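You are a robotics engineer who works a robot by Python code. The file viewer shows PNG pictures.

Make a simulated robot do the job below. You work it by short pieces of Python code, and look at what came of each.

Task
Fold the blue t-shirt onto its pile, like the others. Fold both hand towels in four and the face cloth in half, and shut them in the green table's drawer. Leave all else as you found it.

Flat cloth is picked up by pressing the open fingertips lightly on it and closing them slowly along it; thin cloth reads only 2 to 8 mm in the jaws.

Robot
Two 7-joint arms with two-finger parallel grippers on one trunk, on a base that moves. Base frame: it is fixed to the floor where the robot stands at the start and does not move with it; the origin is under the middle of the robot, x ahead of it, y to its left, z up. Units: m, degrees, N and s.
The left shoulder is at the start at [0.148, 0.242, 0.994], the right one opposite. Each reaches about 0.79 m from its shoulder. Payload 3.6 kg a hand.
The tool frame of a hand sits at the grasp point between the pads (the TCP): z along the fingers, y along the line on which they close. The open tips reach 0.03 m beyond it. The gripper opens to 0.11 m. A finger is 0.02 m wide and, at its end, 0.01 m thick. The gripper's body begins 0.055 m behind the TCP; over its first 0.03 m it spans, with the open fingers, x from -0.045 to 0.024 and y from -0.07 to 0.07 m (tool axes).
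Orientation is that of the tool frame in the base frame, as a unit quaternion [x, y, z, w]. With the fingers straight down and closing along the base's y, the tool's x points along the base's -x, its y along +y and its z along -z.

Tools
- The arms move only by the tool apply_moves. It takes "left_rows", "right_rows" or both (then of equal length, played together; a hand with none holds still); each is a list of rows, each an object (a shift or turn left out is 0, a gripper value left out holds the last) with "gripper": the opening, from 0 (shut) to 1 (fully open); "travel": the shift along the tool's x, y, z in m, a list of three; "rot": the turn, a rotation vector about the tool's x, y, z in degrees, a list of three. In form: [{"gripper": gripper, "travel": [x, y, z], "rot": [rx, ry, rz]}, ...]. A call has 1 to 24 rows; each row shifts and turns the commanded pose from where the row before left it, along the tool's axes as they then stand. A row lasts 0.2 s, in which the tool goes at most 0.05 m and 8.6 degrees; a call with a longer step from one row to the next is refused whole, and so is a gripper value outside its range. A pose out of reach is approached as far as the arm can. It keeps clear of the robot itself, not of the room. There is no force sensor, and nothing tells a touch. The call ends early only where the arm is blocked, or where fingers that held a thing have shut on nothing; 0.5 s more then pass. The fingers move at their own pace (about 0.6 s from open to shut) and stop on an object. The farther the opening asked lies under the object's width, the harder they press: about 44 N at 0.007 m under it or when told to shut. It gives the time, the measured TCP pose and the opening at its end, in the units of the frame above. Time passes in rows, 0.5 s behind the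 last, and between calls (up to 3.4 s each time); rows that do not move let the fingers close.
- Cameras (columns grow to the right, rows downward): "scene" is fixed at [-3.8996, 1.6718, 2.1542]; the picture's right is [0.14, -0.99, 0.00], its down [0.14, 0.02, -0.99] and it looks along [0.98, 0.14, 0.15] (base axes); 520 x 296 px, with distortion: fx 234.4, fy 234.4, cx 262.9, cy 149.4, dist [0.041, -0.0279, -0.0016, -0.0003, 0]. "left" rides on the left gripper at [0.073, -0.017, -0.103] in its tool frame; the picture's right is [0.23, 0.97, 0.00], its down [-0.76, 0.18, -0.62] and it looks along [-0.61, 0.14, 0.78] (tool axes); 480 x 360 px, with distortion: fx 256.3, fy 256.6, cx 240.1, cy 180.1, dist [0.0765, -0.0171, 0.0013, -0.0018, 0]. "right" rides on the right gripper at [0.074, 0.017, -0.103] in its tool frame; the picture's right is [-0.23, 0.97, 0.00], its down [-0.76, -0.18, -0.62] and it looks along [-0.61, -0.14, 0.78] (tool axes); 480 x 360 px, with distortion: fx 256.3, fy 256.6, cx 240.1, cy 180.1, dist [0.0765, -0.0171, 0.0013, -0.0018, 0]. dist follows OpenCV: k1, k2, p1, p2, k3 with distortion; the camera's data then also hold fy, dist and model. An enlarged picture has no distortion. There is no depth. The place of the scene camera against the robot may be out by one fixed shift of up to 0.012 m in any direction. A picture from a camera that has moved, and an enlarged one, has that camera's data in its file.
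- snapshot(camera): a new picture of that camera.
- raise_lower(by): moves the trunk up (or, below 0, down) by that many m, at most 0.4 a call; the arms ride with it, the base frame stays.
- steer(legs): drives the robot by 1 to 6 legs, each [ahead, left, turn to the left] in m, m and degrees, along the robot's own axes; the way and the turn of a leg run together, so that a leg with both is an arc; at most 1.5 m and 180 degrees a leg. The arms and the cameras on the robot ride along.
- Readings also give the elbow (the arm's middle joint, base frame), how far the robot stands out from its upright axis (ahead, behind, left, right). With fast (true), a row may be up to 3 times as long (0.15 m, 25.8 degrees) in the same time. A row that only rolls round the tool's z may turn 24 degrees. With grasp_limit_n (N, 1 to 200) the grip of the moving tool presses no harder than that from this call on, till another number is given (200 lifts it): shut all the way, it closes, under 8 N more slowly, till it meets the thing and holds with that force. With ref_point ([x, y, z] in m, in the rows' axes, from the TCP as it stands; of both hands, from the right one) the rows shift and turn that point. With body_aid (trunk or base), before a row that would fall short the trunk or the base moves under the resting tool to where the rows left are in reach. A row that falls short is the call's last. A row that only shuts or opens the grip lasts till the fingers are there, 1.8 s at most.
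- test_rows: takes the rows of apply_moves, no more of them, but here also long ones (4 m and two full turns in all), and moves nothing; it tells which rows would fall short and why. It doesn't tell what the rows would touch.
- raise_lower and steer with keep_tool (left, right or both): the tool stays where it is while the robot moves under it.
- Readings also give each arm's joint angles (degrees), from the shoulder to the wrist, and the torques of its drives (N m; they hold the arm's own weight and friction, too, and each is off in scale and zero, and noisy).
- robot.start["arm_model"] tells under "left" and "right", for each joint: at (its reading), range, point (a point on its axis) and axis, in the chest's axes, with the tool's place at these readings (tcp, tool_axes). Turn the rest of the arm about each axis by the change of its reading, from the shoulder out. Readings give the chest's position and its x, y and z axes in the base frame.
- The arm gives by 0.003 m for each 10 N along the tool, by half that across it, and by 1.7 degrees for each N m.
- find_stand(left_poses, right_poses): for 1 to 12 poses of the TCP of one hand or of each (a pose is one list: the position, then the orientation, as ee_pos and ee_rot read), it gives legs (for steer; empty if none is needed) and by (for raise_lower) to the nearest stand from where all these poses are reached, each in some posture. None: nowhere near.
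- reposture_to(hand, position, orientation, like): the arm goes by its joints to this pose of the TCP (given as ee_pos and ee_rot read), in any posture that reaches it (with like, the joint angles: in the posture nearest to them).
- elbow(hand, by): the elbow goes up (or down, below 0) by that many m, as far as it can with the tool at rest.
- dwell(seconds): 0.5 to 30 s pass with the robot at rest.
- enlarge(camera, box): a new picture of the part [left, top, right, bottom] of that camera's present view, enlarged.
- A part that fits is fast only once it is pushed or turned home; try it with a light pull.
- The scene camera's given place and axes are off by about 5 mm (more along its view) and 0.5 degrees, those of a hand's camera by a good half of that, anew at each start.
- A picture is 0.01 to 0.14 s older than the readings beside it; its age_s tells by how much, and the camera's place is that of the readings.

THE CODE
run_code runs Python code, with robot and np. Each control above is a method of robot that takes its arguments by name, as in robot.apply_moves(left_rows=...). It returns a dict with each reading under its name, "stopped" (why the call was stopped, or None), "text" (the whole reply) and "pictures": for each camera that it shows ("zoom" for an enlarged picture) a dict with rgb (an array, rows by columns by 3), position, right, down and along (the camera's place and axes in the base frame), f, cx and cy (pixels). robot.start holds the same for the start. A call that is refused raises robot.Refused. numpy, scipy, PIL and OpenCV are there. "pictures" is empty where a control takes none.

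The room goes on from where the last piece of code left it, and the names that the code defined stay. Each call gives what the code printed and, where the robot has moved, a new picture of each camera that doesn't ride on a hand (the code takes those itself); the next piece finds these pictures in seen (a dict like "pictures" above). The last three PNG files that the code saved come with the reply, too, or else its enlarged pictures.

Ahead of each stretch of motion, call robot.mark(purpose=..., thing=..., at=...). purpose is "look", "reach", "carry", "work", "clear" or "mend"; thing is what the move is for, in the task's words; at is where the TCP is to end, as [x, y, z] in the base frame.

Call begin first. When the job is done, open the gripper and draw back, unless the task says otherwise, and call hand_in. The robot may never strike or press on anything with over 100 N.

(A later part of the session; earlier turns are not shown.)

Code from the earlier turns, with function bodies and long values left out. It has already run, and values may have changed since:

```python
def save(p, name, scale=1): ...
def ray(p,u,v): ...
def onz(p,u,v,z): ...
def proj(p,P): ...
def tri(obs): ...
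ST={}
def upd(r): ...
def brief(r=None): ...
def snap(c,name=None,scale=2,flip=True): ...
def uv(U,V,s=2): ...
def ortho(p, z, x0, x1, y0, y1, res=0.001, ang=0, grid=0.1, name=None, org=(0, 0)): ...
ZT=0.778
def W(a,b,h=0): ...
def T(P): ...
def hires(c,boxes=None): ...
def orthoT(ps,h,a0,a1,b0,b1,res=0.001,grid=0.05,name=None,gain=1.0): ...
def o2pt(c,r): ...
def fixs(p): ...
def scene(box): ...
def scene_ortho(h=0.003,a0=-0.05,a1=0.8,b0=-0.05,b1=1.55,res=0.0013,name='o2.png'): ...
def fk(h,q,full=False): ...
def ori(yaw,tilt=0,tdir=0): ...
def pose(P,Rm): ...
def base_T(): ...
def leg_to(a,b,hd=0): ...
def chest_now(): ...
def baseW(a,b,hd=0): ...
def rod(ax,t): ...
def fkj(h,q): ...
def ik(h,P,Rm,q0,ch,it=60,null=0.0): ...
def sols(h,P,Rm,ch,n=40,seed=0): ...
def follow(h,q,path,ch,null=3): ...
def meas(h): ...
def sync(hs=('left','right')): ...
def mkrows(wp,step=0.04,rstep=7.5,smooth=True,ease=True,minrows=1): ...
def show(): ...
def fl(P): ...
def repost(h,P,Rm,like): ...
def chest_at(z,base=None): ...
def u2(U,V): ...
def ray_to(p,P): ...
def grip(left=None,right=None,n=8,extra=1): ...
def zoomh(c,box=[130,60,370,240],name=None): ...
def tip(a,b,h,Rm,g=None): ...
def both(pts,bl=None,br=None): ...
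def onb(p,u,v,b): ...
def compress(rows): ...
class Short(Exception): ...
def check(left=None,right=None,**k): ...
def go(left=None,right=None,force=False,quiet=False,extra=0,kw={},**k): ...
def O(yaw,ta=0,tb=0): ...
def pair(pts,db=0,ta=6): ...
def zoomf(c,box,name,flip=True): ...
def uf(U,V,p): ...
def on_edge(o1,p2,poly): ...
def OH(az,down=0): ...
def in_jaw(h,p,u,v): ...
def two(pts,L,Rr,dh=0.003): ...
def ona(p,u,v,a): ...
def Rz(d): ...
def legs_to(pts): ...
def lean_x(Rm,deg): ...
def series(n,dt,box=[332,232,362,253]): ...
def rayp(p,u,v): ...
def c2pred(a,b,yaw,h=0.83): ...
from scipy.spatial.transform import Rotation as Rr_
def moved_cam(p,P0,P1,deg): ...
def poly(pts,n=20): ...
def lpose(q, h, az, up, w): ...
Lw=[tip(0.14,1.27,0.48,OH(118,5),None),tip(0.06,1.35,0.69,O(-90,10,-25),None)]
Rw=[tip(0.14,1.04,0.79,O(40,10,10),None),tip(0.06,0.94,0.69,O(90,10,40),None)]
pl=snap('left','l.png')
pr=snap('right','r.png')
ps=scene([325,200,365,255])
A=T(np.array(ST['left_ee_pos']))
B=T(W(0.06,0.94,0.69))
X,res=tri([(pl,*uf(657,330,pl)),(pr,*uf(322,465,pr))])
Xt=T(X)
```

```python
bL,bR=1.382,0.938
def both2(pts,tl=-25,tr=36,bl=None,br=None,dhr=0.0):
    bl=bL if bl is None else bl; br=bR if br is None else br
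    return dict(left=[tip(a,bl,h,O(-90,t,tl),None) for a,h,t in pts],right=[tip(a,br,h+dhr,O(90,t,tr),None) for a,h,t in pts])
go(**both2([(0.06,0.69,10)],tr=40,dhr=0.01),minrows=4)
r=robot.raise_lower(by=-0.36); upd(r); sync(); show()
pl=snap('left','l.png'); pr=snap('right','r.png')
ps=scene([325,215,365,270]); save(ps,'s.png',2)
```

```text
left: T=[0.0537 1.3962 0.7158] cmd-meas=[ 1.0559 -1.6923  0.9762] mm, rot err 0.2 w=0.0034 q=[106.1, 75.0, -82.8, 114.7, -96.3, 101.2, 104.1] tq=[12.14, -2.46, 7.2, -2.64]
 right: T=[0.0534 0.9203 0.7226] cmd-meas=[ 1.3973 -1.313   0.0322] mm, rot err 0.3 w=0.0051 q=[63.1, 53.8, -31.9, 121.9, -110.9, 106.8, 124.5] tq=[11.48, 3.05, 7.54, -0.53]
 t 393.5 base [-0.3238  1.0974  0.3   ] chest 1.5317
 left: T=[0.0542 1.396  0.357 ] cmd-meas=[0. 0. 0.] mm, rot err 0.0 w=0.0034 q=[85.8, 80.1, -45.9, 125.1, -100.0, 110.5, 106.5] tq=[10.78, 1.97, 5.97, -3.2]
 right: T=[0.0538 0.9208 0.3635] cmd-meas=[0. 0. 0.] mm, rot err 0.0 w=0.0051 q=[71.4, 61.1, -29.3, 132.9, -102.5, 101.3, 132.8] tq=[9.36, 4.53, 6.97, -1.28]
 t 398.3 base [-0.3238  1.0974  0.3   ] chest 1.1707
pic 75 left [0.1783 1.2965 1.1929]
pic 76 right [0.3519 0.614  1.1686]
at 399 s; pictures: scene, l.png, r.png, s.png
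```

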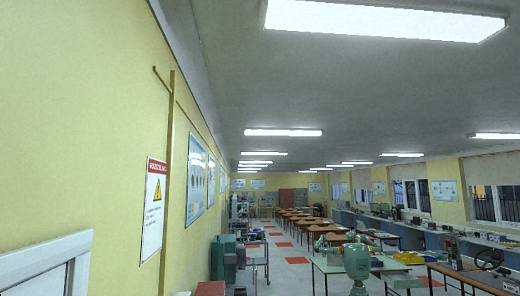

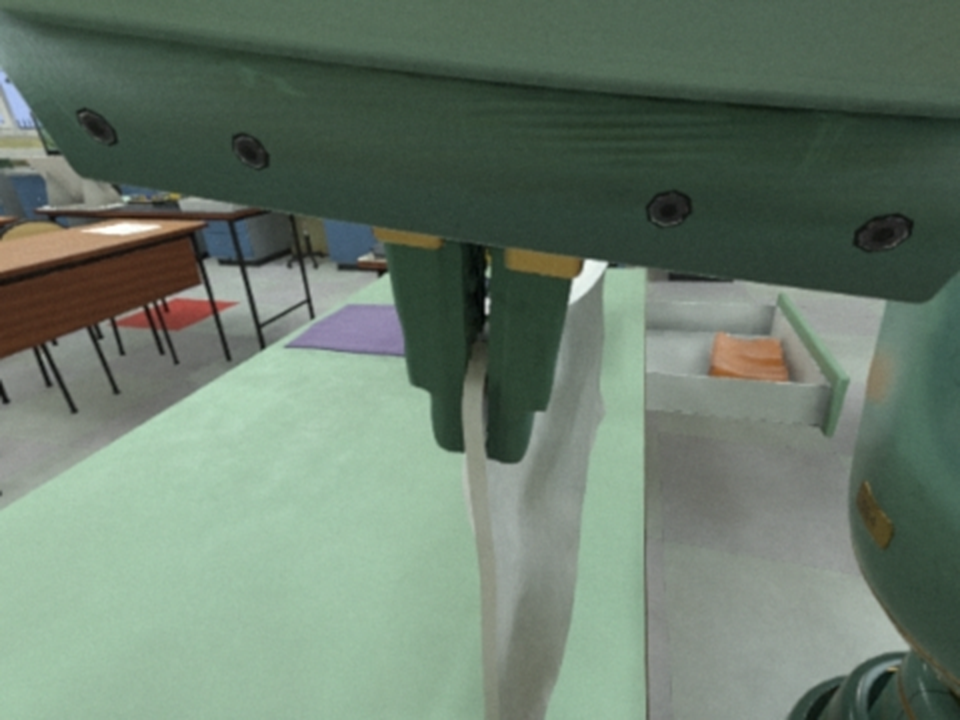

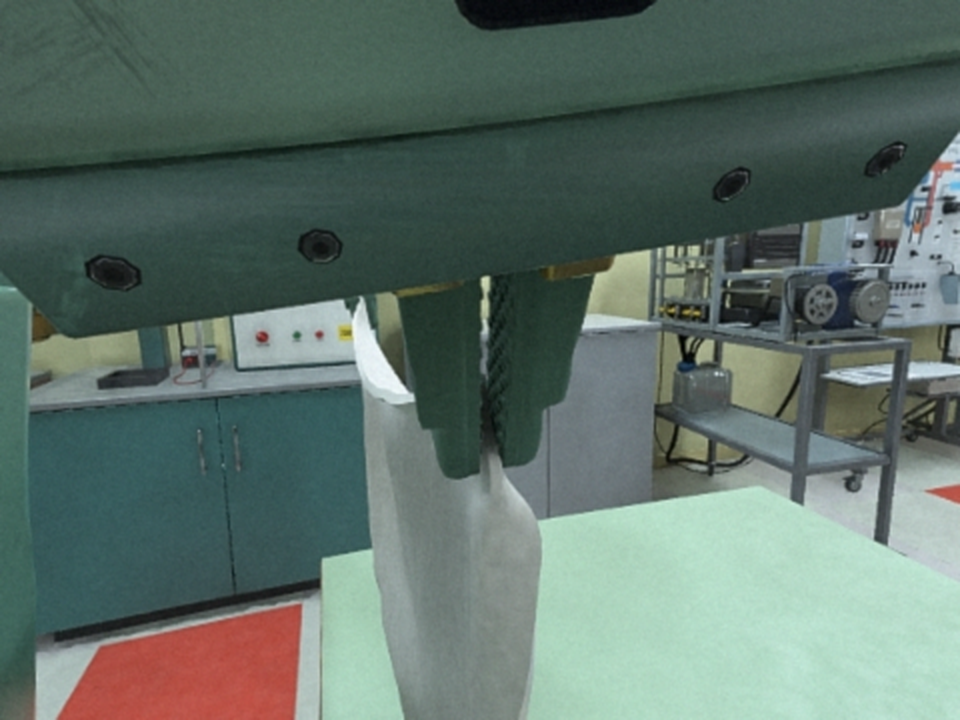

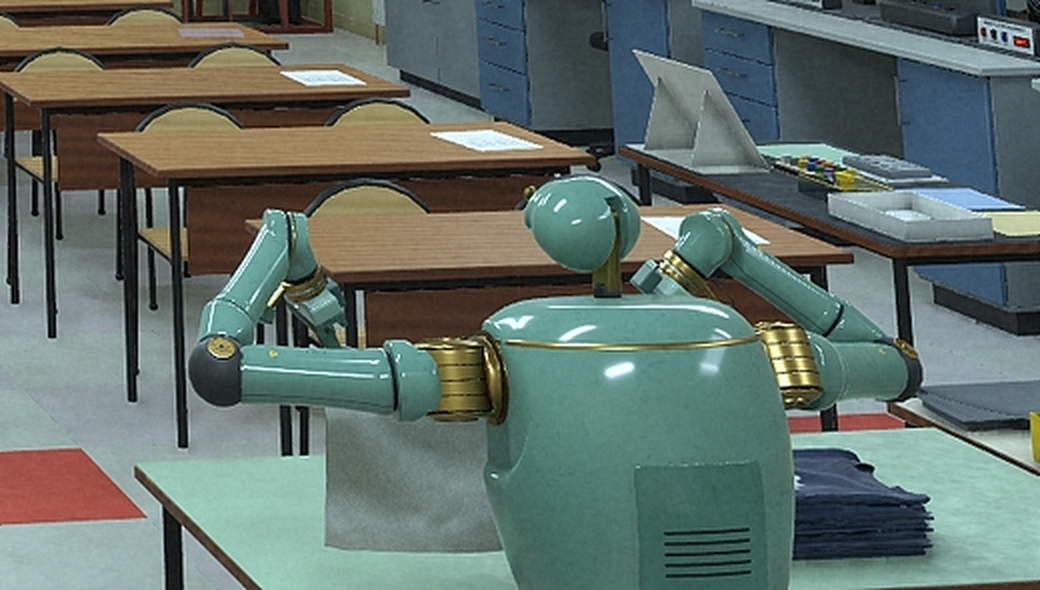

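```python
print('corner',np.round(ona(ps,*u2(324,546),0.06),3))
def handpts(wp,h):
    P,Rm=wp[0],wp[1]
    cam=np.array([0.074,0.017 if h=='right' else -0.017,-0.103])
    pts={'cam':cam}
    body=[np.array([x,y,z]) for x in(-0.045,0.024) for y in(-0.07,0.07) for z in(-0.055,-0.085)]
    out={'cam':T(P+Rm.apply(cam)).round(3)}
    B=np.array([T(P+Rm.apply(b)) for b in body]); out['body_minh']=B[:,2].min().round(3); out['body_b']=(B[:,1].min().round(3),B[:,1].max().round(3))
    return out
for t in (14,26):
    d=both2([(0.16,0.019,t)]); print(t,handpts(d['left'][0],'left'),handpts(d['right'][0],'right'))
path=[(0.068,0.265,10),(0.14,0.185,10),(0.24,0.122,12),(0.33,0.098,14)]
rev=[(0.325,0.065,14),(0.28,0.06,20),(0.215,0.06,26)]
print(check(**both2(path+rev,dhr=0.005)))
```

```text
corner [0.06  1.428 0.079]
14 {'cam': array([0.111, 1.502, 0.101]), 'body_minh': np.float64(0.068), 'body_b': (np.float64(1.369), np.float64(1.458))} {'cam': array([0.111, 0.805, 0.077]), 'body_minh': np.float64(0.058), 'body_b': (np.float64(0.843), np.float64(0.936))}
26 {'cam': array([0.086, 1.496, 0.089]), 'body_minh': np.float64(0.05), 'body_b': (np.float64(1.361), np.float64(1.46))} {'cam': array([0.086, 0.812, 0.066]), 'body_minh': np.float64(0.042), 'body_b': (np.float64(0.84), np.float64(0.948))}
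every row is in reach
at 399 s; pictures: scene
```

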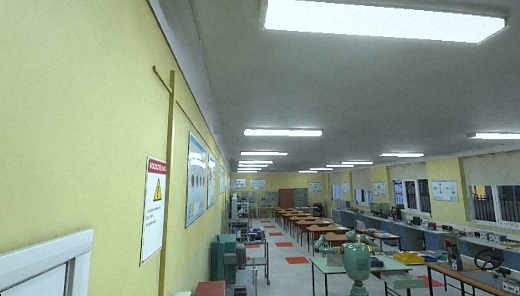

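```python
robot.mark(purpose='work',thing='white hand towel',at=W(0.215,1.382,0.06).tolist())
go(**both2(path+rev,dhr=0.005),step=0.03)
pl=snap('left','l.png'); pr=snap('right','r.png')
ps=scene([330,240,360,262]); save(ps,'s.png',2)
```

```text
left: T=[0.2032 1.3923 0.0842] cmd-meas=[-1.3016  1.0882  0.2375] mm, rot err 0.2 w=0.0034 q=[49.1, 62.9, -54.3, 104.7, -124.3, 58.0, 114.2] tq=[15.03, 5.67, 7.84, 2.13]
 right: T=[0.2017 0.9211 0.0851] cmd-meas=[0.1423 1.0884 1.7142] mm, rot err 0.4 w=0.0051 q=[40.5, 48.2, -44.7, 108.5, -135.6, 61.8, 124.2] tq=[11.0, 5.1, 8.73, 3.59]
 t 403.4 base [-0.3238  1.0974  0.3   ] chest 1.1708
pic 77 left [0.3    1.3175 0.9082]
pic 78 right [0.4664 0.6544 0.8881]
at 404 s; pictures: scene, l.png, r.png, s.png
```

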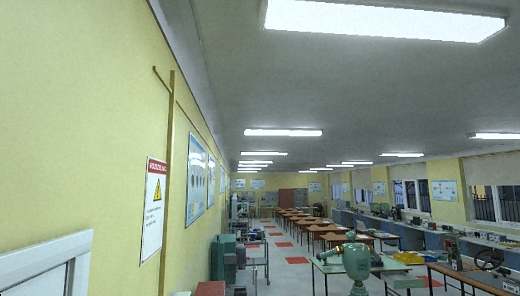

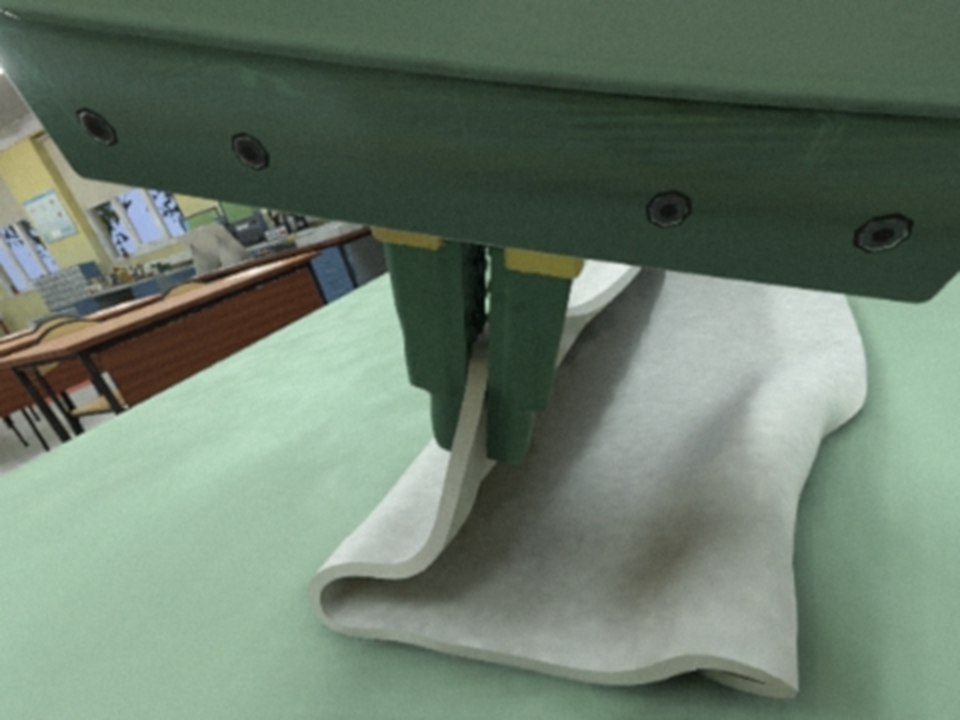

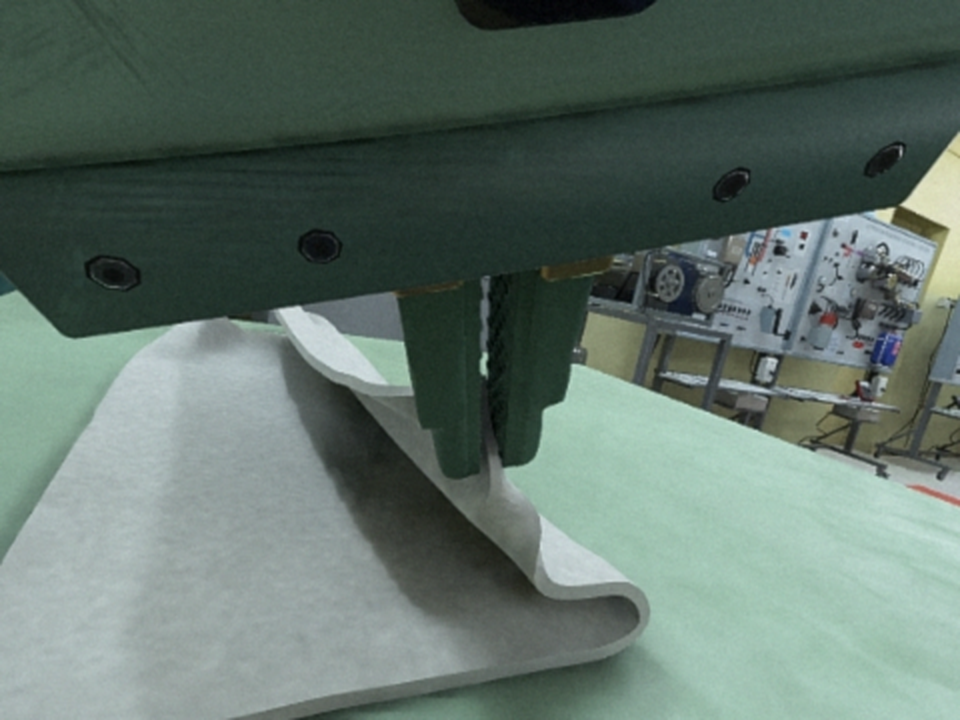

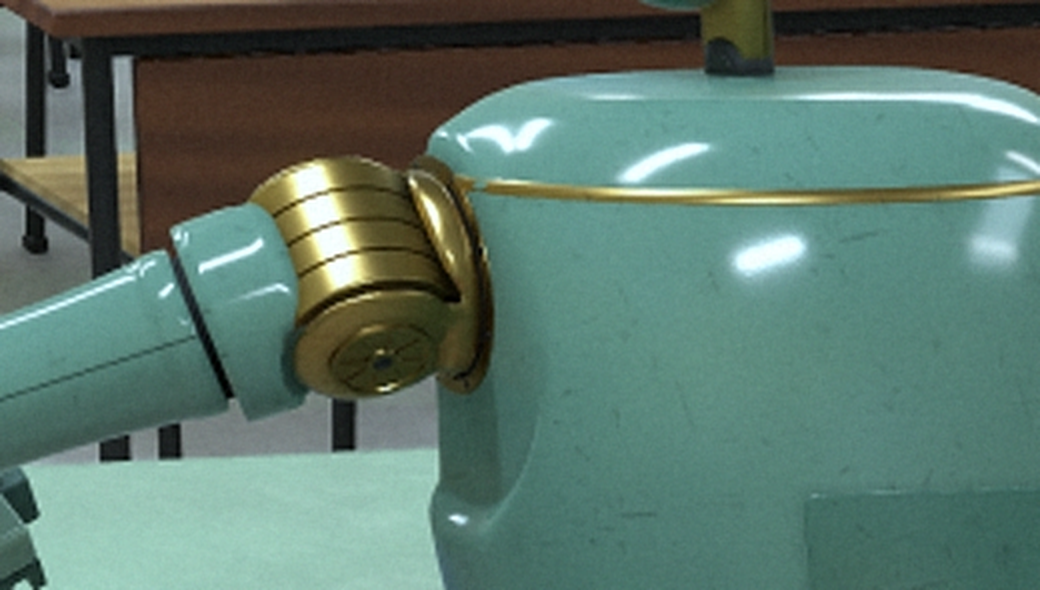

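```python
z1=zoomf('left',[30,0,210,180],'lz.png')
z2=zoomf('left',[20,100,200,260],'lz2.png')
for s,h in [((797,695),0.004),((700,668),0.002),((620,680),0.002),((320,600),0.01),((822,440),0.003),((866,395),0.003),((848,300),0.003),((795,530),0.008)]:
    print(s,T(onz(pl,*uf(*s,pl),h+ZT)).round(3))
for s,h in [((0,565),0.003),((100,410),0.003),((160,335),0.003),((235,718),0.003),((648,610),0.01)]:
    print('R',s,T(onz(pr,*uf(*s,pr),h+ZT)).round(3))
```

```text
(797, 695) [0.145 1.402 0.004]
(700, 668) [0.165 1.398 0.002]
(620, 680) [0.184 1.405 0.002]
(320, 600) [0.288 1.401 0.01 ]
(822, 440) [0.127 1.299 0.003]
(866, 395) [0.109 1.267 0.003]
(848, 300) [0.098 1.158 0.003]
(795, 530) [0.14  1.354 0.008]
R (0, 565) [0.102 0.986 0.003]
R (100, 410) [0.103 1.118 0.003]
R (160, 335) [0.114 1.313 0.003]
R (235, 718) [0.158 0.919 0.003]
R (648, 610) [0.287 0.922 0.01 ]
at 404 s; pictures: lz.png, lz2.png
```

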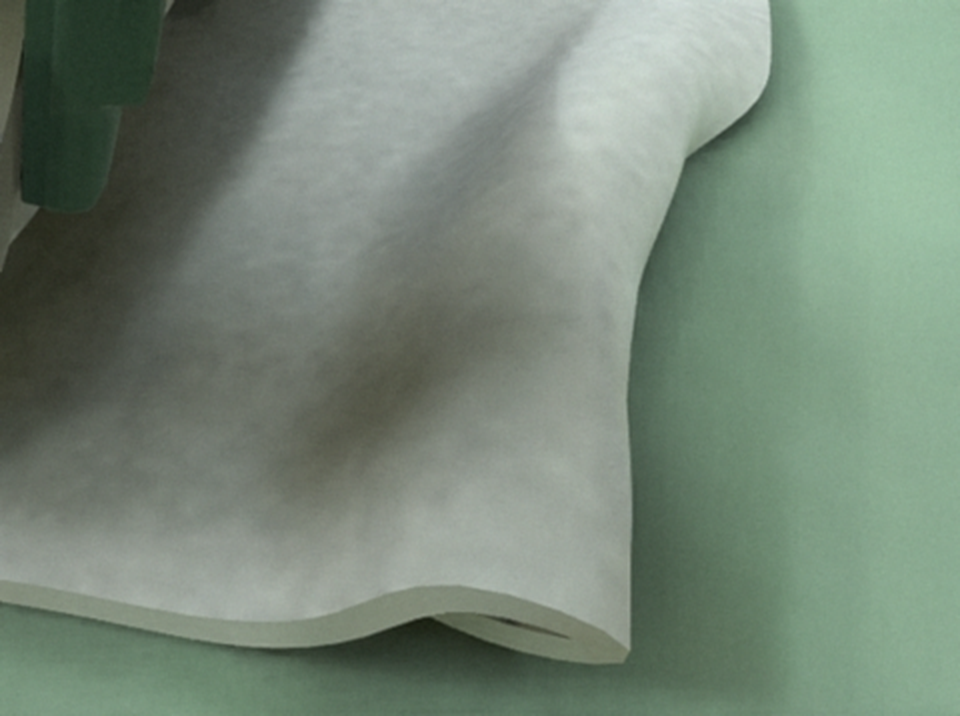

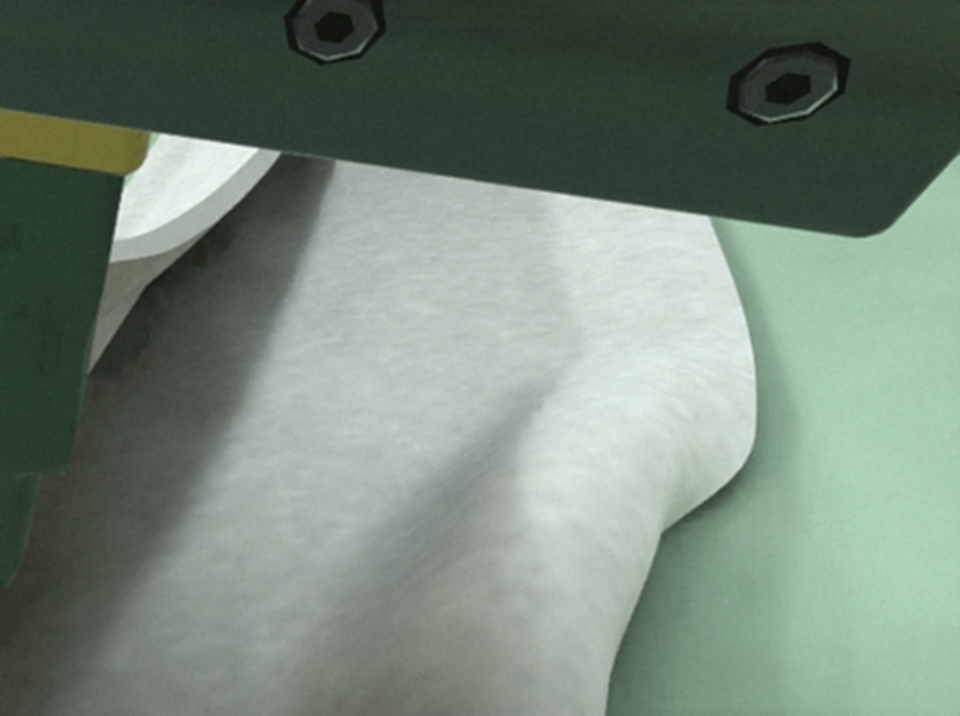

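```python
path=[(0.28,0.10,20),(0.35,0.12,20),(0.42,0.115,22),(0.465,0.095,24)]
print(check(**both2(path,dhr=0.005)))
for t in (24,):
    d=both2([(0.465,0.095,t)]); print(handpts(d['right'][0],'right'))
```

```text
left hand would fall short: row 7, 8 (row 7: the arm is stretched; short by 0.029 m and 1.0 degrees; the last pose is in reach with the trunk moved by -0.2 m; with body_aid the robot looks for a place from which the rows are in reach)
right hand would fall short: row 7, 8 (row 7: the arm is stretched; short by 0.014 m and 1.0 degrees; the last pose is in reach with the trunk moved by -0.15 m; with body_aid the robot looks for a place from which the rows are in reach)
{'cam': array([0.395, 0.811, 0.144]), 'body_minh': np.float64(0.121), 'body_b': (np.float64(0.84), np.float64(0.945))}
at 404 s; pictures: scene
```

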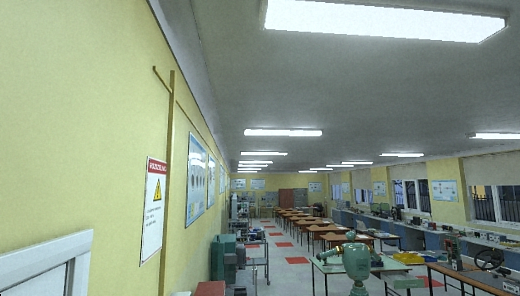

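```python
for t in (32,40,48):
    path=[(0.28,0.10,26),(0.35,0.12,(26+t)/2),(0.42,0.115,t),(0.465,0.10,t)]
    print(t,check(**both2(path,dhr=0.005))[:150])
```

```text
32 left hand would fall short: row 8 (row 8: the arm is stretched; short by 0.015 m and 0.0 degrees; the last pose is in reach with the trunk moved by -0
40 every row is in reach
48 every row is in reach
at 404 s; pictures: scene
```

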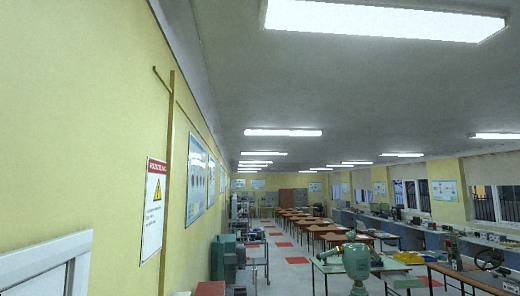

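```python
robot.mark(purpose='mend',thing='white hand towel',at=W(0.465,1.382,0.10).tolist())
path=[(0.28,0.10,26),(0.35,0.12,33),(0.42,0.115,40),(0.465,0.10,40)]
go(**both2(path,dhr=0.005),step=0.025)
pl=snap('left','l.png'); pr=snap('right','r.png')
ps=scene([318,250,348,272]); save(ps,'s.png',2)
```

```text
left: T=[0.4465 1.3904 0.1215] cmd-meas=[-0.7897  1.3619 -0.6718] mm, rot err 0.5 w=0.0034 q=[77.3, 21.0, -50.9, 27.9, -113.6, 52.9, 73.6] tq=[25.82, 1.56, 3.42, 4.98]
 right: T=[0.4459 0.9218 0.1222] cmd-meas=[-0.2266  2.7206  1.3923] mm, rot err 0.2 w=0.0051 q=[71.0, 14.9, -41.8, 38.1, -123.8, 50.9, 90.1] tq=[18.03, 2.79, 5.32, 5.25]
 t 406.7 base [-0.3238  1.0974  0.3   ] chest 1.1712
pic 79 left [0.5207 1.3643 0.93  ]
pic 80 right [0.6824 0.72   0.9114]
at 407 s; pictures: scene, l.png, r.png, s.png
```

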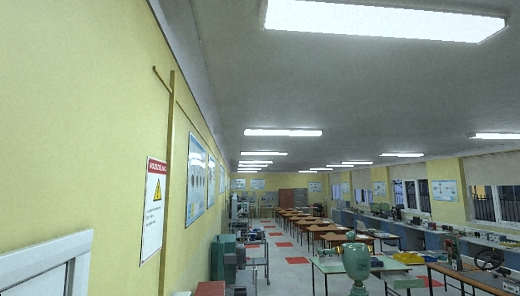

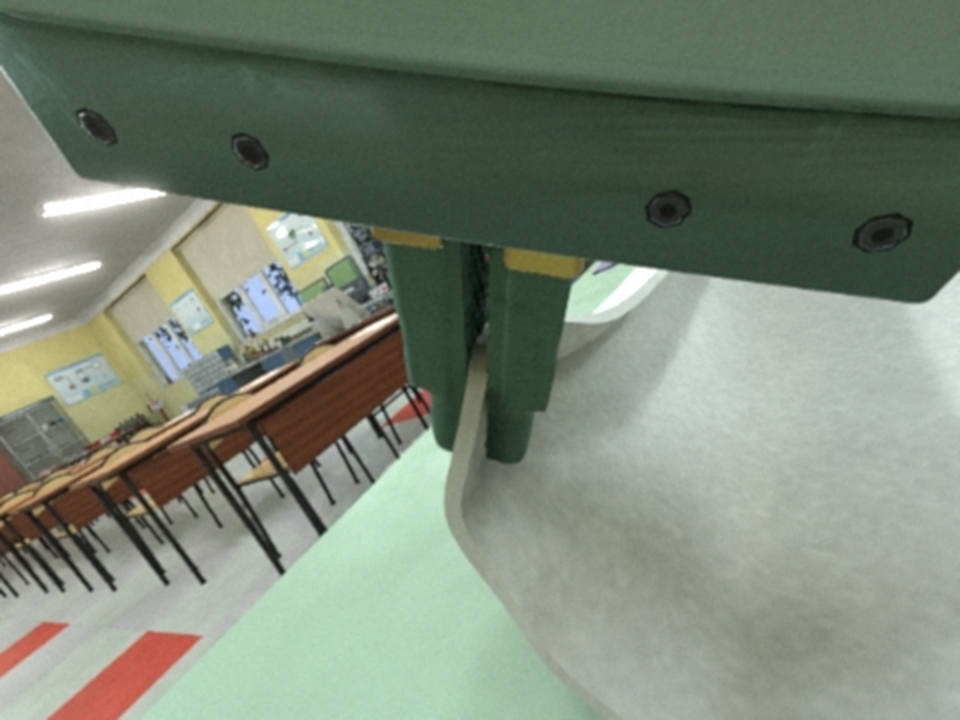

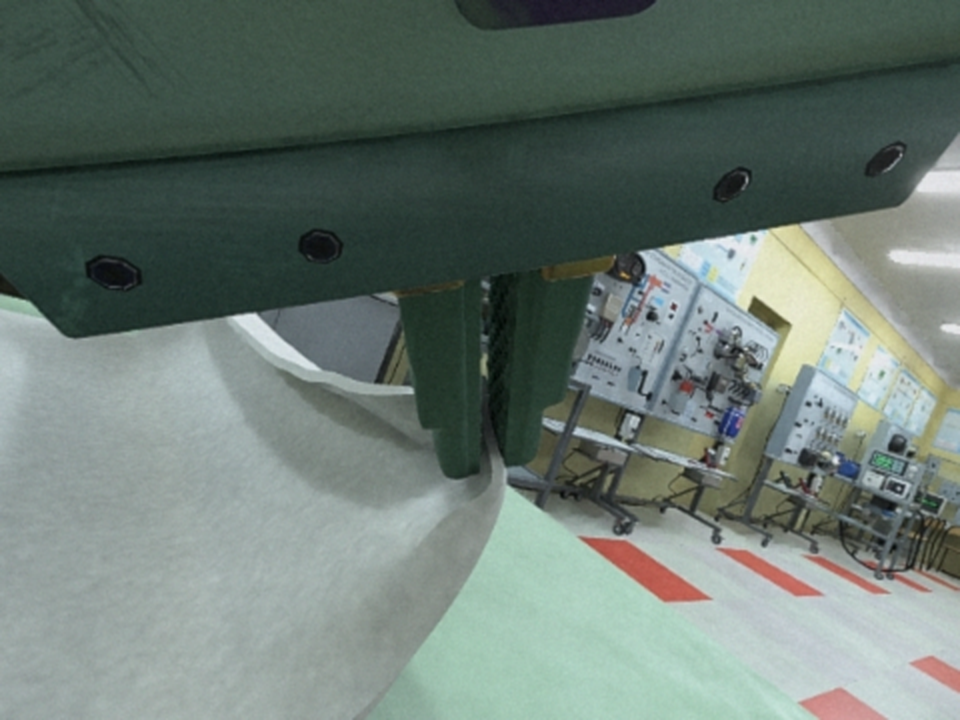

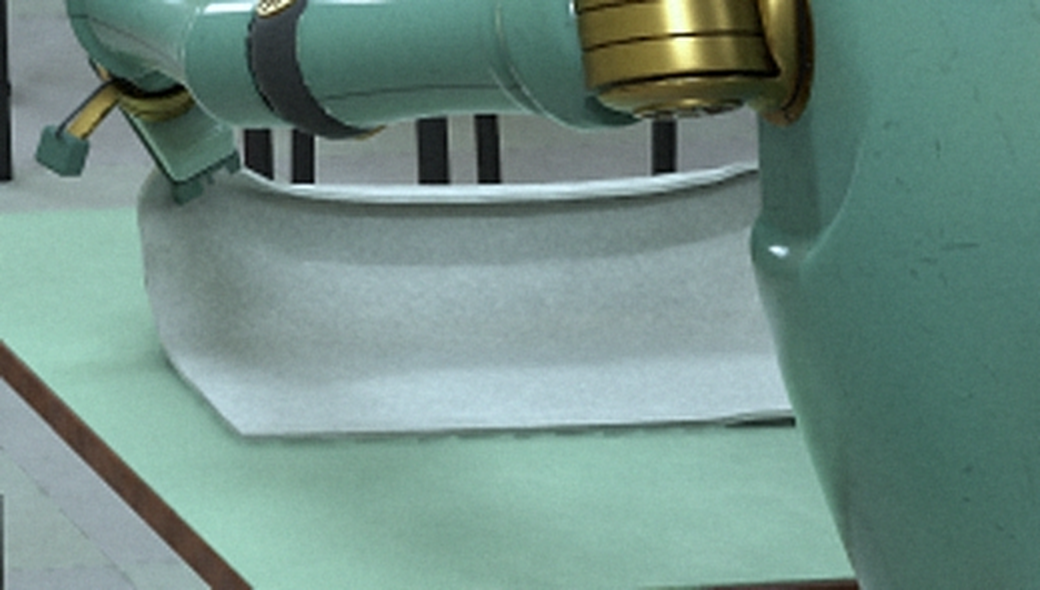

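```python
for s in [(243,435),(500,428),(720,421)]: print(T(onz(ps,*u2(*s),0.003+ZT)).round(3))
robot.mark(purpose='work',thing='white hand towel',at=W(0.28,1.382,0.02).tolist())
rev=[(0.46,0.065,36),(0.41,0.06,28),(0.335,0.06,26)]
go(**both2(rev,dhr=0.005),step=0.03)
pl=snap('left','l.png'); pr=snap('right','r.png')
```

```text
[0.281 1.417 0.003]
[0.271 1.252 0.003]
[0.264 1.109 0.003]
Traceback (most recent call last):
  File "code138", line 4, in <module>
    go(**both2(rev,dhr=0.005),step=0.03)
    ~~^^^^^^^^^^^^^^^^^^^^^^^^^^^^^^^^^^
  File "code23", line 20, in go
    if 'every row is in reach' not in t and not force: raise Short(t)
                                                       ^^^^^^^^^^^^^^
Short: left hand would fall short: row 2 (row 2: the arm is stretched; short by 0.016 m and 3.0 degrees; another posture of the arm reaches the last pose; with body_aid the robot looks for a place from which the rows are in reach)
at 407 s; pictures: scene
```

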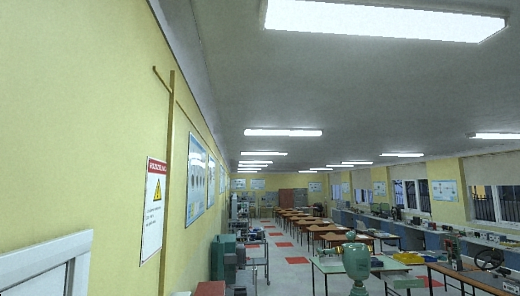

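```python
rev=[(0.45,0.068,42),(0.405,0.058,32),(0.35,0.058,26)]
go(**both2(rev,dhr=0.005),step=0.025)
pl=snap('left','l.png'); pr=snap('right','r.png')
```

```text
left: T=[0.3381 1.3926 0.0841] cmd-meas=[-1.2983  0.795  -1.6625] mm, rot err 0.2 w=0.0034 q=[65.7, 40.7, -57.2, 65.5, -117.9, 64.9, 90.5] tq=[21.84, 3.05, 6.3, 2.78]
 right: T=[0.337  0.9204 0.0837] cmd-meas=[-0.1183  1.7903  1.1142] mm, rot err 0.4 w=0.0051 q=[58.1, 30.7, -46.8, 70.4, -125.6, 64.2, 100.6] tq=[15.15, 2.96, 7.58, 4.05]
 t 409.6 base [-0.3238  1.0974  0.3   ] chest 1.1712
pic 81 left [0.4308 1.3507 0.9078]
pic 82 right [0.5974 0.6866 0.8868]
at 410 s; pictures: scene, l.png, r.png
```

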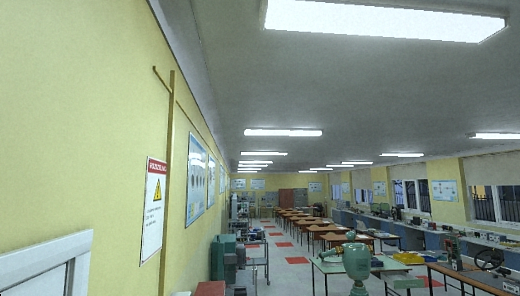

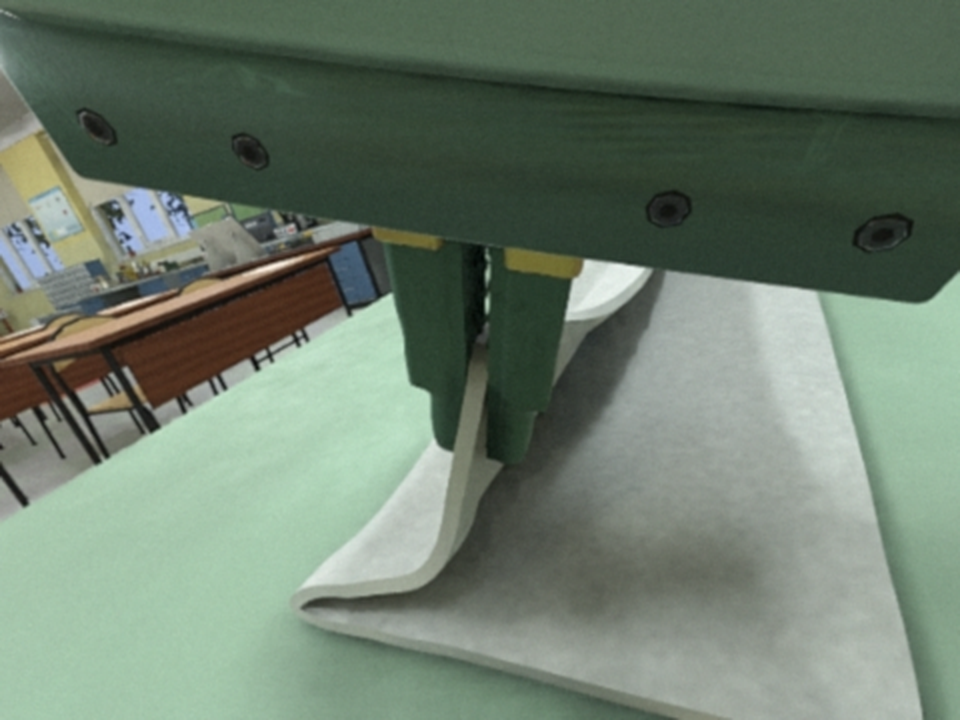

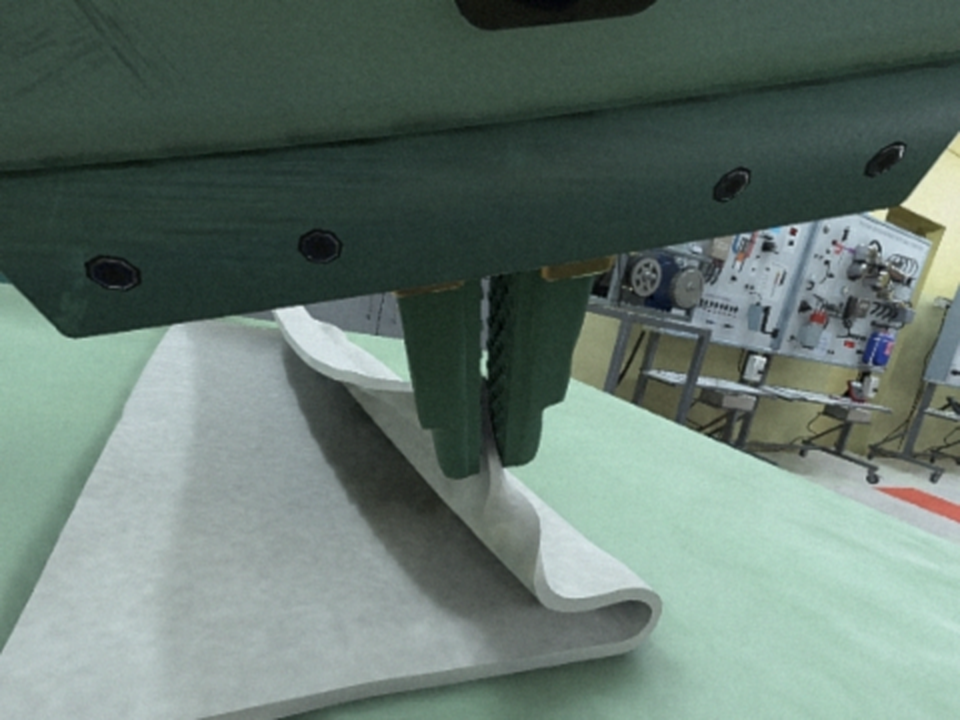

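```python
for s,h in [((921,715),0.003),((895,590),0.003),((860,445),0.003),((820,297),0.003),((690,712),0.003),((500,662),0.003),((330,620),0.003),((295,600),0.007)]:
    print('L',s,T(onz(pl,*uf(*s,pl),h+ZT)).round(3))
for s,h in [((0,655),0.003),((60,540),0.003),((122,415),0.003),((168,328),0.003),((200,718),0.003),((400,680),0.003),((600,650),0.003),((660,605),0.01)]:
    print('R',s,T(onz(pr,*uf(*s,pr),h+ZT)).round(3))
# held corners in the jaws
def jawpt(p,h,U,V):
    Pt=np.array(ST[h+'_ee_pos']); Rt=Rr_.from_quat(ST[h+'_ee_rot'])
    o=np.array(p['position']); X=onz(p,*uf(U,V,p),o[2]-0.05); d=X-o
    o_=Rt.inv().apply(o-Pt); d_=Rt.inv().apply(d); s=-o_[1]/d_[1]
    return (o_+s*d_).round(4)
print(jawpt(pl,'left',479,345),jawpt(pr,'right',484,378))
zl=zoomf('left',[190,110,290,210],'lz.png'); zr=zoomf('right',[190,90,290,190],'rz.png')
```

```text
L (921, 715) [0.26  1.4   0.003]
L (895, 590) [0.256 1.368 0.003]
L (860, 445) [0.252 1.303 0.003]
L (820, 297) [0.244 1.147 0.003]
L (690, 712) [0.302 1.41  0.003]
L (500, 662) [0.352 1.407 0.003]
L (330, 620) [0.421 1.403 0.003]
L (295, 600) [0.439 1.4   0.007]
R (0, 655) [0.248 0.945 0.003]
R (60, 540) [0.249 0.991 0.003]
R (122, 415) [0.249 1.101 0.003]
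R (168, 328) [0.254 1.32  0.003]
R (200, 718) [0.287 0.917 0.003]
R (400, 680) [0.332 0.916 0.003]
R (600, 650) [0.397 0.914 0.003]
R (660, 605) [0.428 0.921 0.01 ]
[-0.0013  0.     -0.0116] [ 0.0056  0.     -0.0067]
at 410 s; pictures: lz.png, rz.png
```

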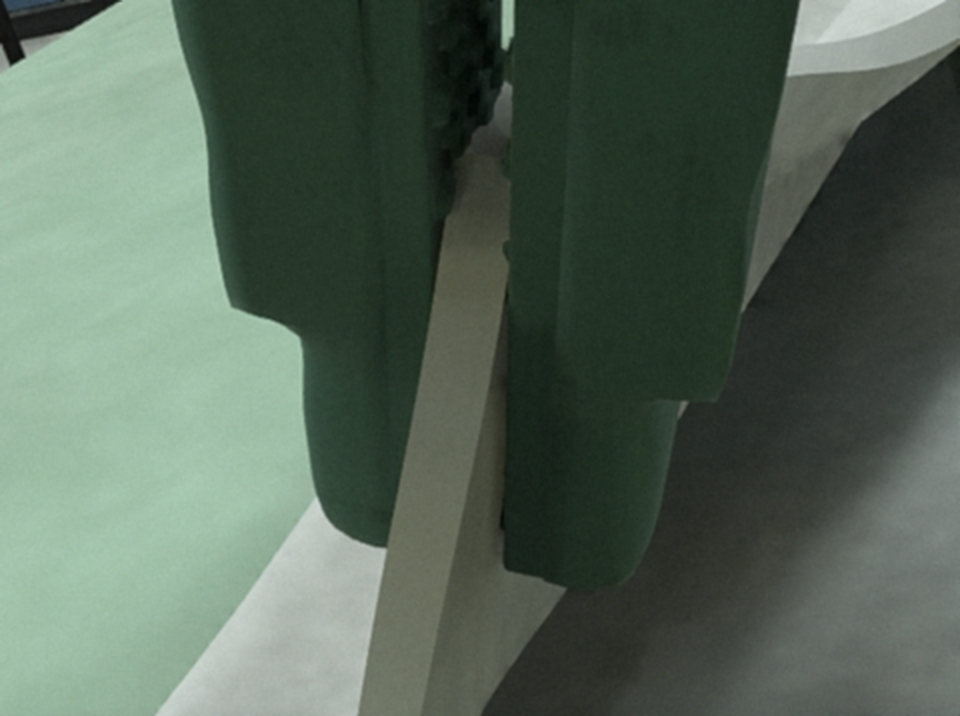

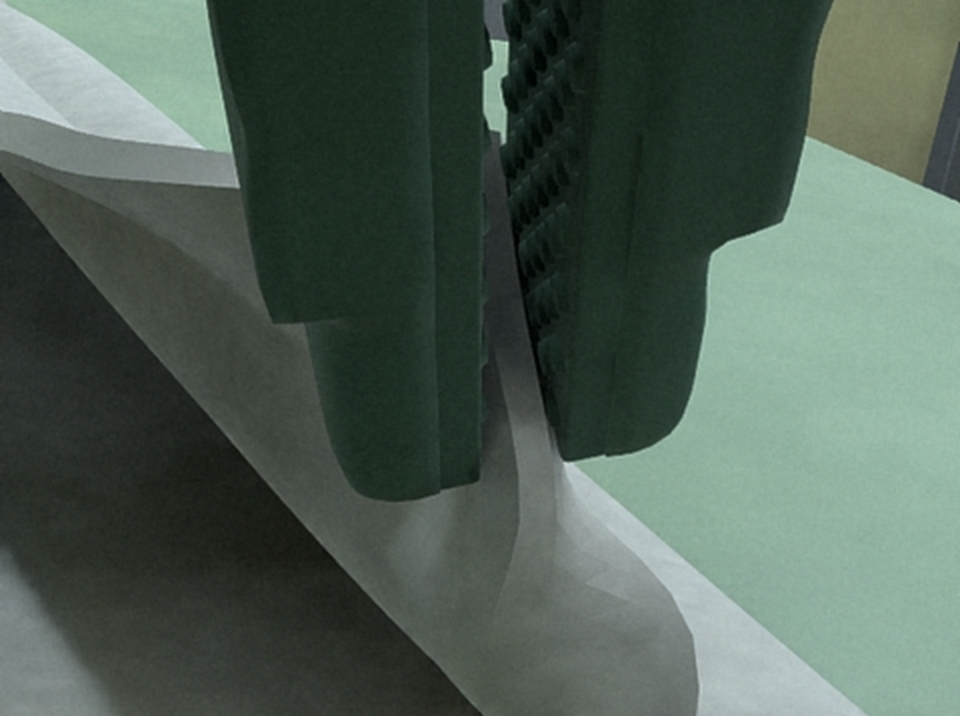

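```python
Lt=(0.299,1.388); Rt=(0.282,0.939)
def two2(pts,Lt,Rt,tl=-25,tr=36,g=None,dhr=0.0):
    return dict(left=[tip(Lt[0]+da,Lt[1],h,O(-90,t,tl),g) for da,h,t in pts],right=[tip(Rt[0]+da,Rt[1],h+dhr,O(90,t,tr),g) for da,h,t in pts])
go(**two2([(0.015,0.042,26),(0.0,0.021,26)],Lt,Rt,dhr=-0.001),step=0.02)
pl=snap('left','l.png'); pr=snap('right','r.png')
```

```text
left: T=[0.2874 1.3983 0.0468] cmd-meas=[-1.5517  1.0716 -1.3625] mm, rot err 0.3 w=0.0034 q=[55.9, 47.7, -55.7, 77.8, -118.9, 58.8, 97.0] tq=[18.51, 5.68, 7.12, 2.47]
 right: T=[0.2689 0.9221 0.0413] cmd-meas=[-0.0676  1.0436  0.5142] mm, rot err 0.5 w=0.0051 q=[45.4, 37.3, -45.6, 86.4, -130.1, 58.5, 109.6] tq=[12.04, 5.58, 8.12, 3.1]
 t 411.3 base [-0.3238  1.0974  0.3   ] chest 1.1712
pic 83 left [0.3799 1.3443 0.8704]
pic 84 right [0.5313 0.6714 0.8437]
at 412 s; pictures: scene, l.png, r.png
```

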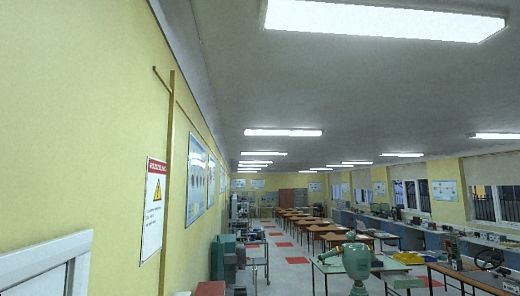

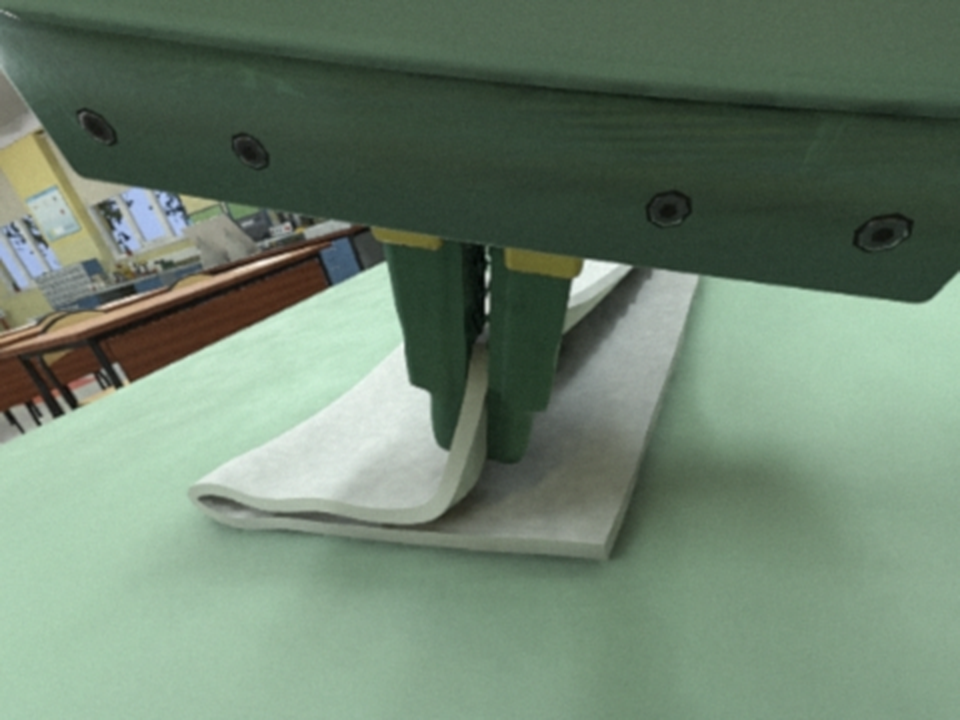

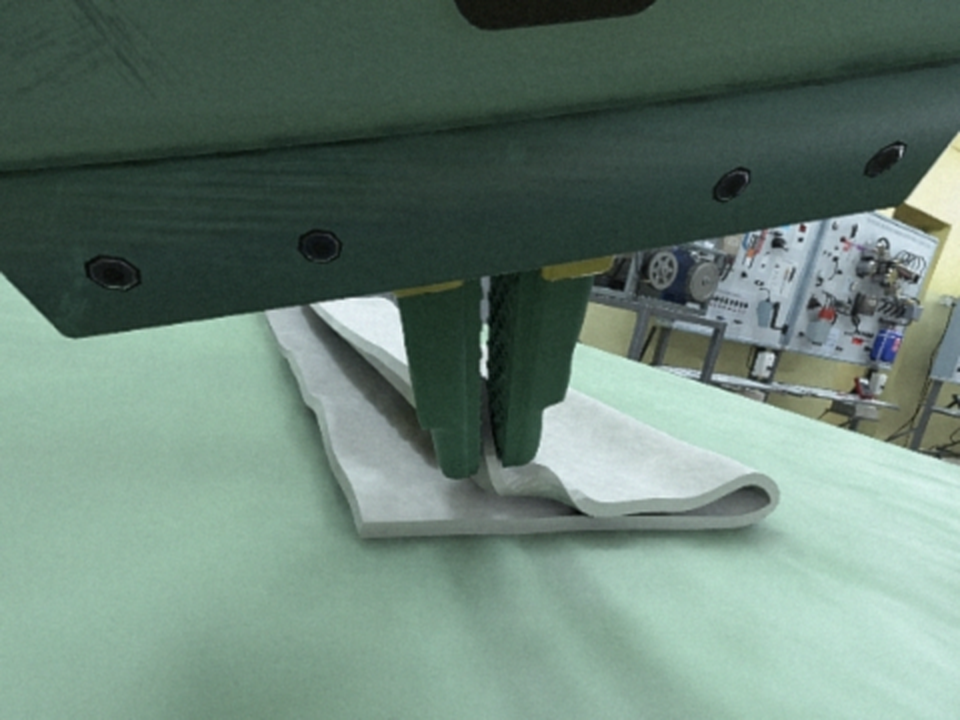

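```python
def P_(p,s,h): return T(onz(p,*uf(*s,p),h+ZT))
for s,h in [((608,545),0.003),((190,495),0.007),((435,517),0.006),((330,508),0.006)]: print('L',s,P_(pl,s,h).round(3))
for s,h in [((363,523),0.003),((778,495),0.008),((600,508),0.006),((560,490),0.010),((490,490),0.008)]: print('R',s,P_(pr,s,h).round(3))
Pt=np.array(ST['left_ee_pos']); Rt_=Rr_.from_quat(ST['left_ee_rot']); cL=T(Pt+Rt_.apply([-0.001,0,-0.012])); print('cL',cL.round(3),np.linalg.norm(cL-P_(pl,(435,517),0.006)))
Pt=np.array(ST['right_ee_pos']); Rt_=Rr_.from_quat(ST['right_ee_rot']); cR=T(Pt+Rt_.apply([0.005,0,-0.007])); print('cR',cR.round(3),np.linalg.norm(cR-P_(pr,(490,490),0.008)))
zr=zoomf('right',[70,60,320,190],'rz.png')
```

```text
L (608, 545) [0.263 1.406 0.003]
L (190, 495) [0.44  1.393 0.007]
L (435, 517) [0.314 1.402 0.006]
L (330, 508) [0.358 1.399 0.006]
R (363, 523) [0.246 0.92  0.003]
R (778, 495) [0.41  0.925 0.008]
R (600, 508) [0.318 0.92  0.006]
R (560, 490) [0.304 0.923 0.01 ]
R (490, 490) [0.283 0.927 0.008]
cL [0.282 1.402 0.057] 0.060170351397122186
cR [0.266 0.914 0.043] 0.04131749328834873
at 412 s; pictures: rz.png
```

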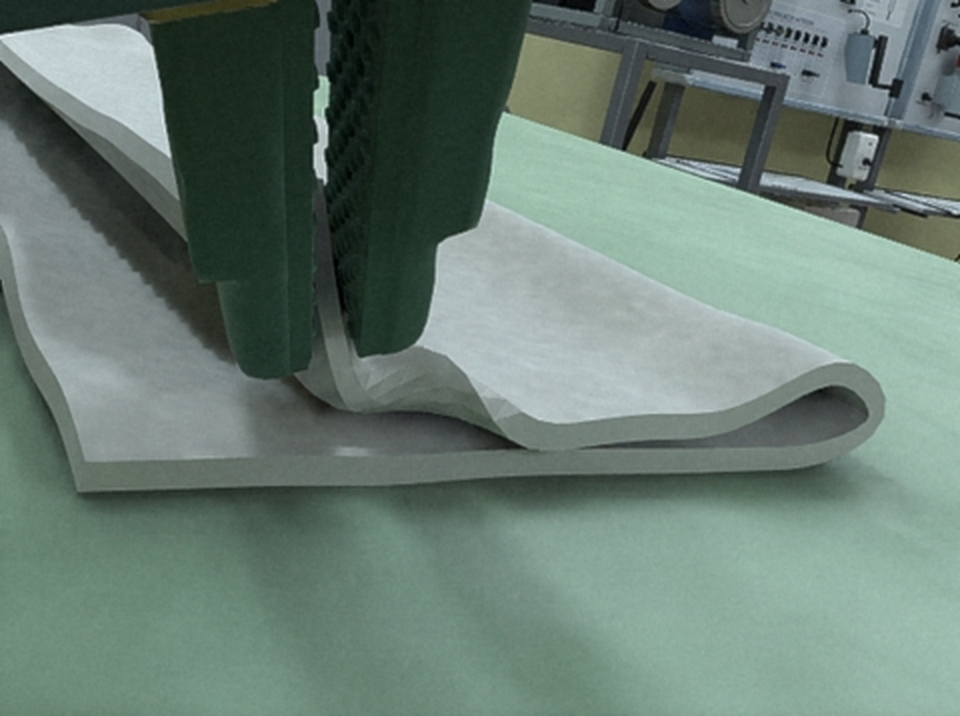

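```python
robot.mark(purpose='clear',thing='white hand towel',at=W(0.22,1.388,0.08).tolist())
go(**two2([(0.0,0.023,26)],Lt,Rt,g=0.16,dhr=-0.001),minrows=2,ease=False)
go(**two2([(-0.02,0.024,28),(-0.048,0.026,30),(-0.07,0.05,26),(-0.07,0.10,20)],Lt,Rt,g=0.16,dhr=-0.001),step=0.02)
pl=snap('left','l.png'); pr=snap('right','r.png')
```

```text
left: T=[0.2876 1.3993 0.0484] cmd-meas=[-1.797   0.1021 -0.9625] mm, rot err 0.3 w=0.0173 q=[56.1, 47.8, -55.7, 77.9, -118.8, 59.1, 96.9] tq=[18.95, 3.71, 7.28, 3.78]
 right: T=[0.2697 0.921  0.0418] cmd-meas=[-0.8162  2.1614  2.0142] mm, rot err 0.3 w=0.0171 q=[45.9, 37.3, -45.7, 86.0, -129.7, 59.2, 109.3] tq=[12.82, 3.1, 8.03, 4.63]
 t 412.5 base [-0.3238  1.0974  0.3   ] chest 1.1712
 left: T=[0.2201 1.3996 0.1266] cmd-meas=[-1.3124  0.3305 -1.0505] mm, rot err 0.5 w=0.0173 q=[57.7, 60.8, -53.5, 99.4, -118.7, 72.3, 103.5] tq=[15.56, 4.86, 7.93, 2.12]
 right: T=[0.2019 0.9217 0.1211] cmd-meas=[-0.1389  0.6886  0.7068] mm, rot err 0.3 w=0.0171 q=[46.5, 47.9, -43.4, 107.9, -130.3, 73.4, 118.0] tq=[11.4, 4.89, 8.71, 4.03]
 t 414.6 base [-0.3238  1.0974  0.3   ] chest 1.1712
pic 85 left [0.3221 1.3333 0.9556]
pic 86 right [0.4759 0.6539 0.9293]
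at 415 s; pictures: scene, l.png, r.png
```

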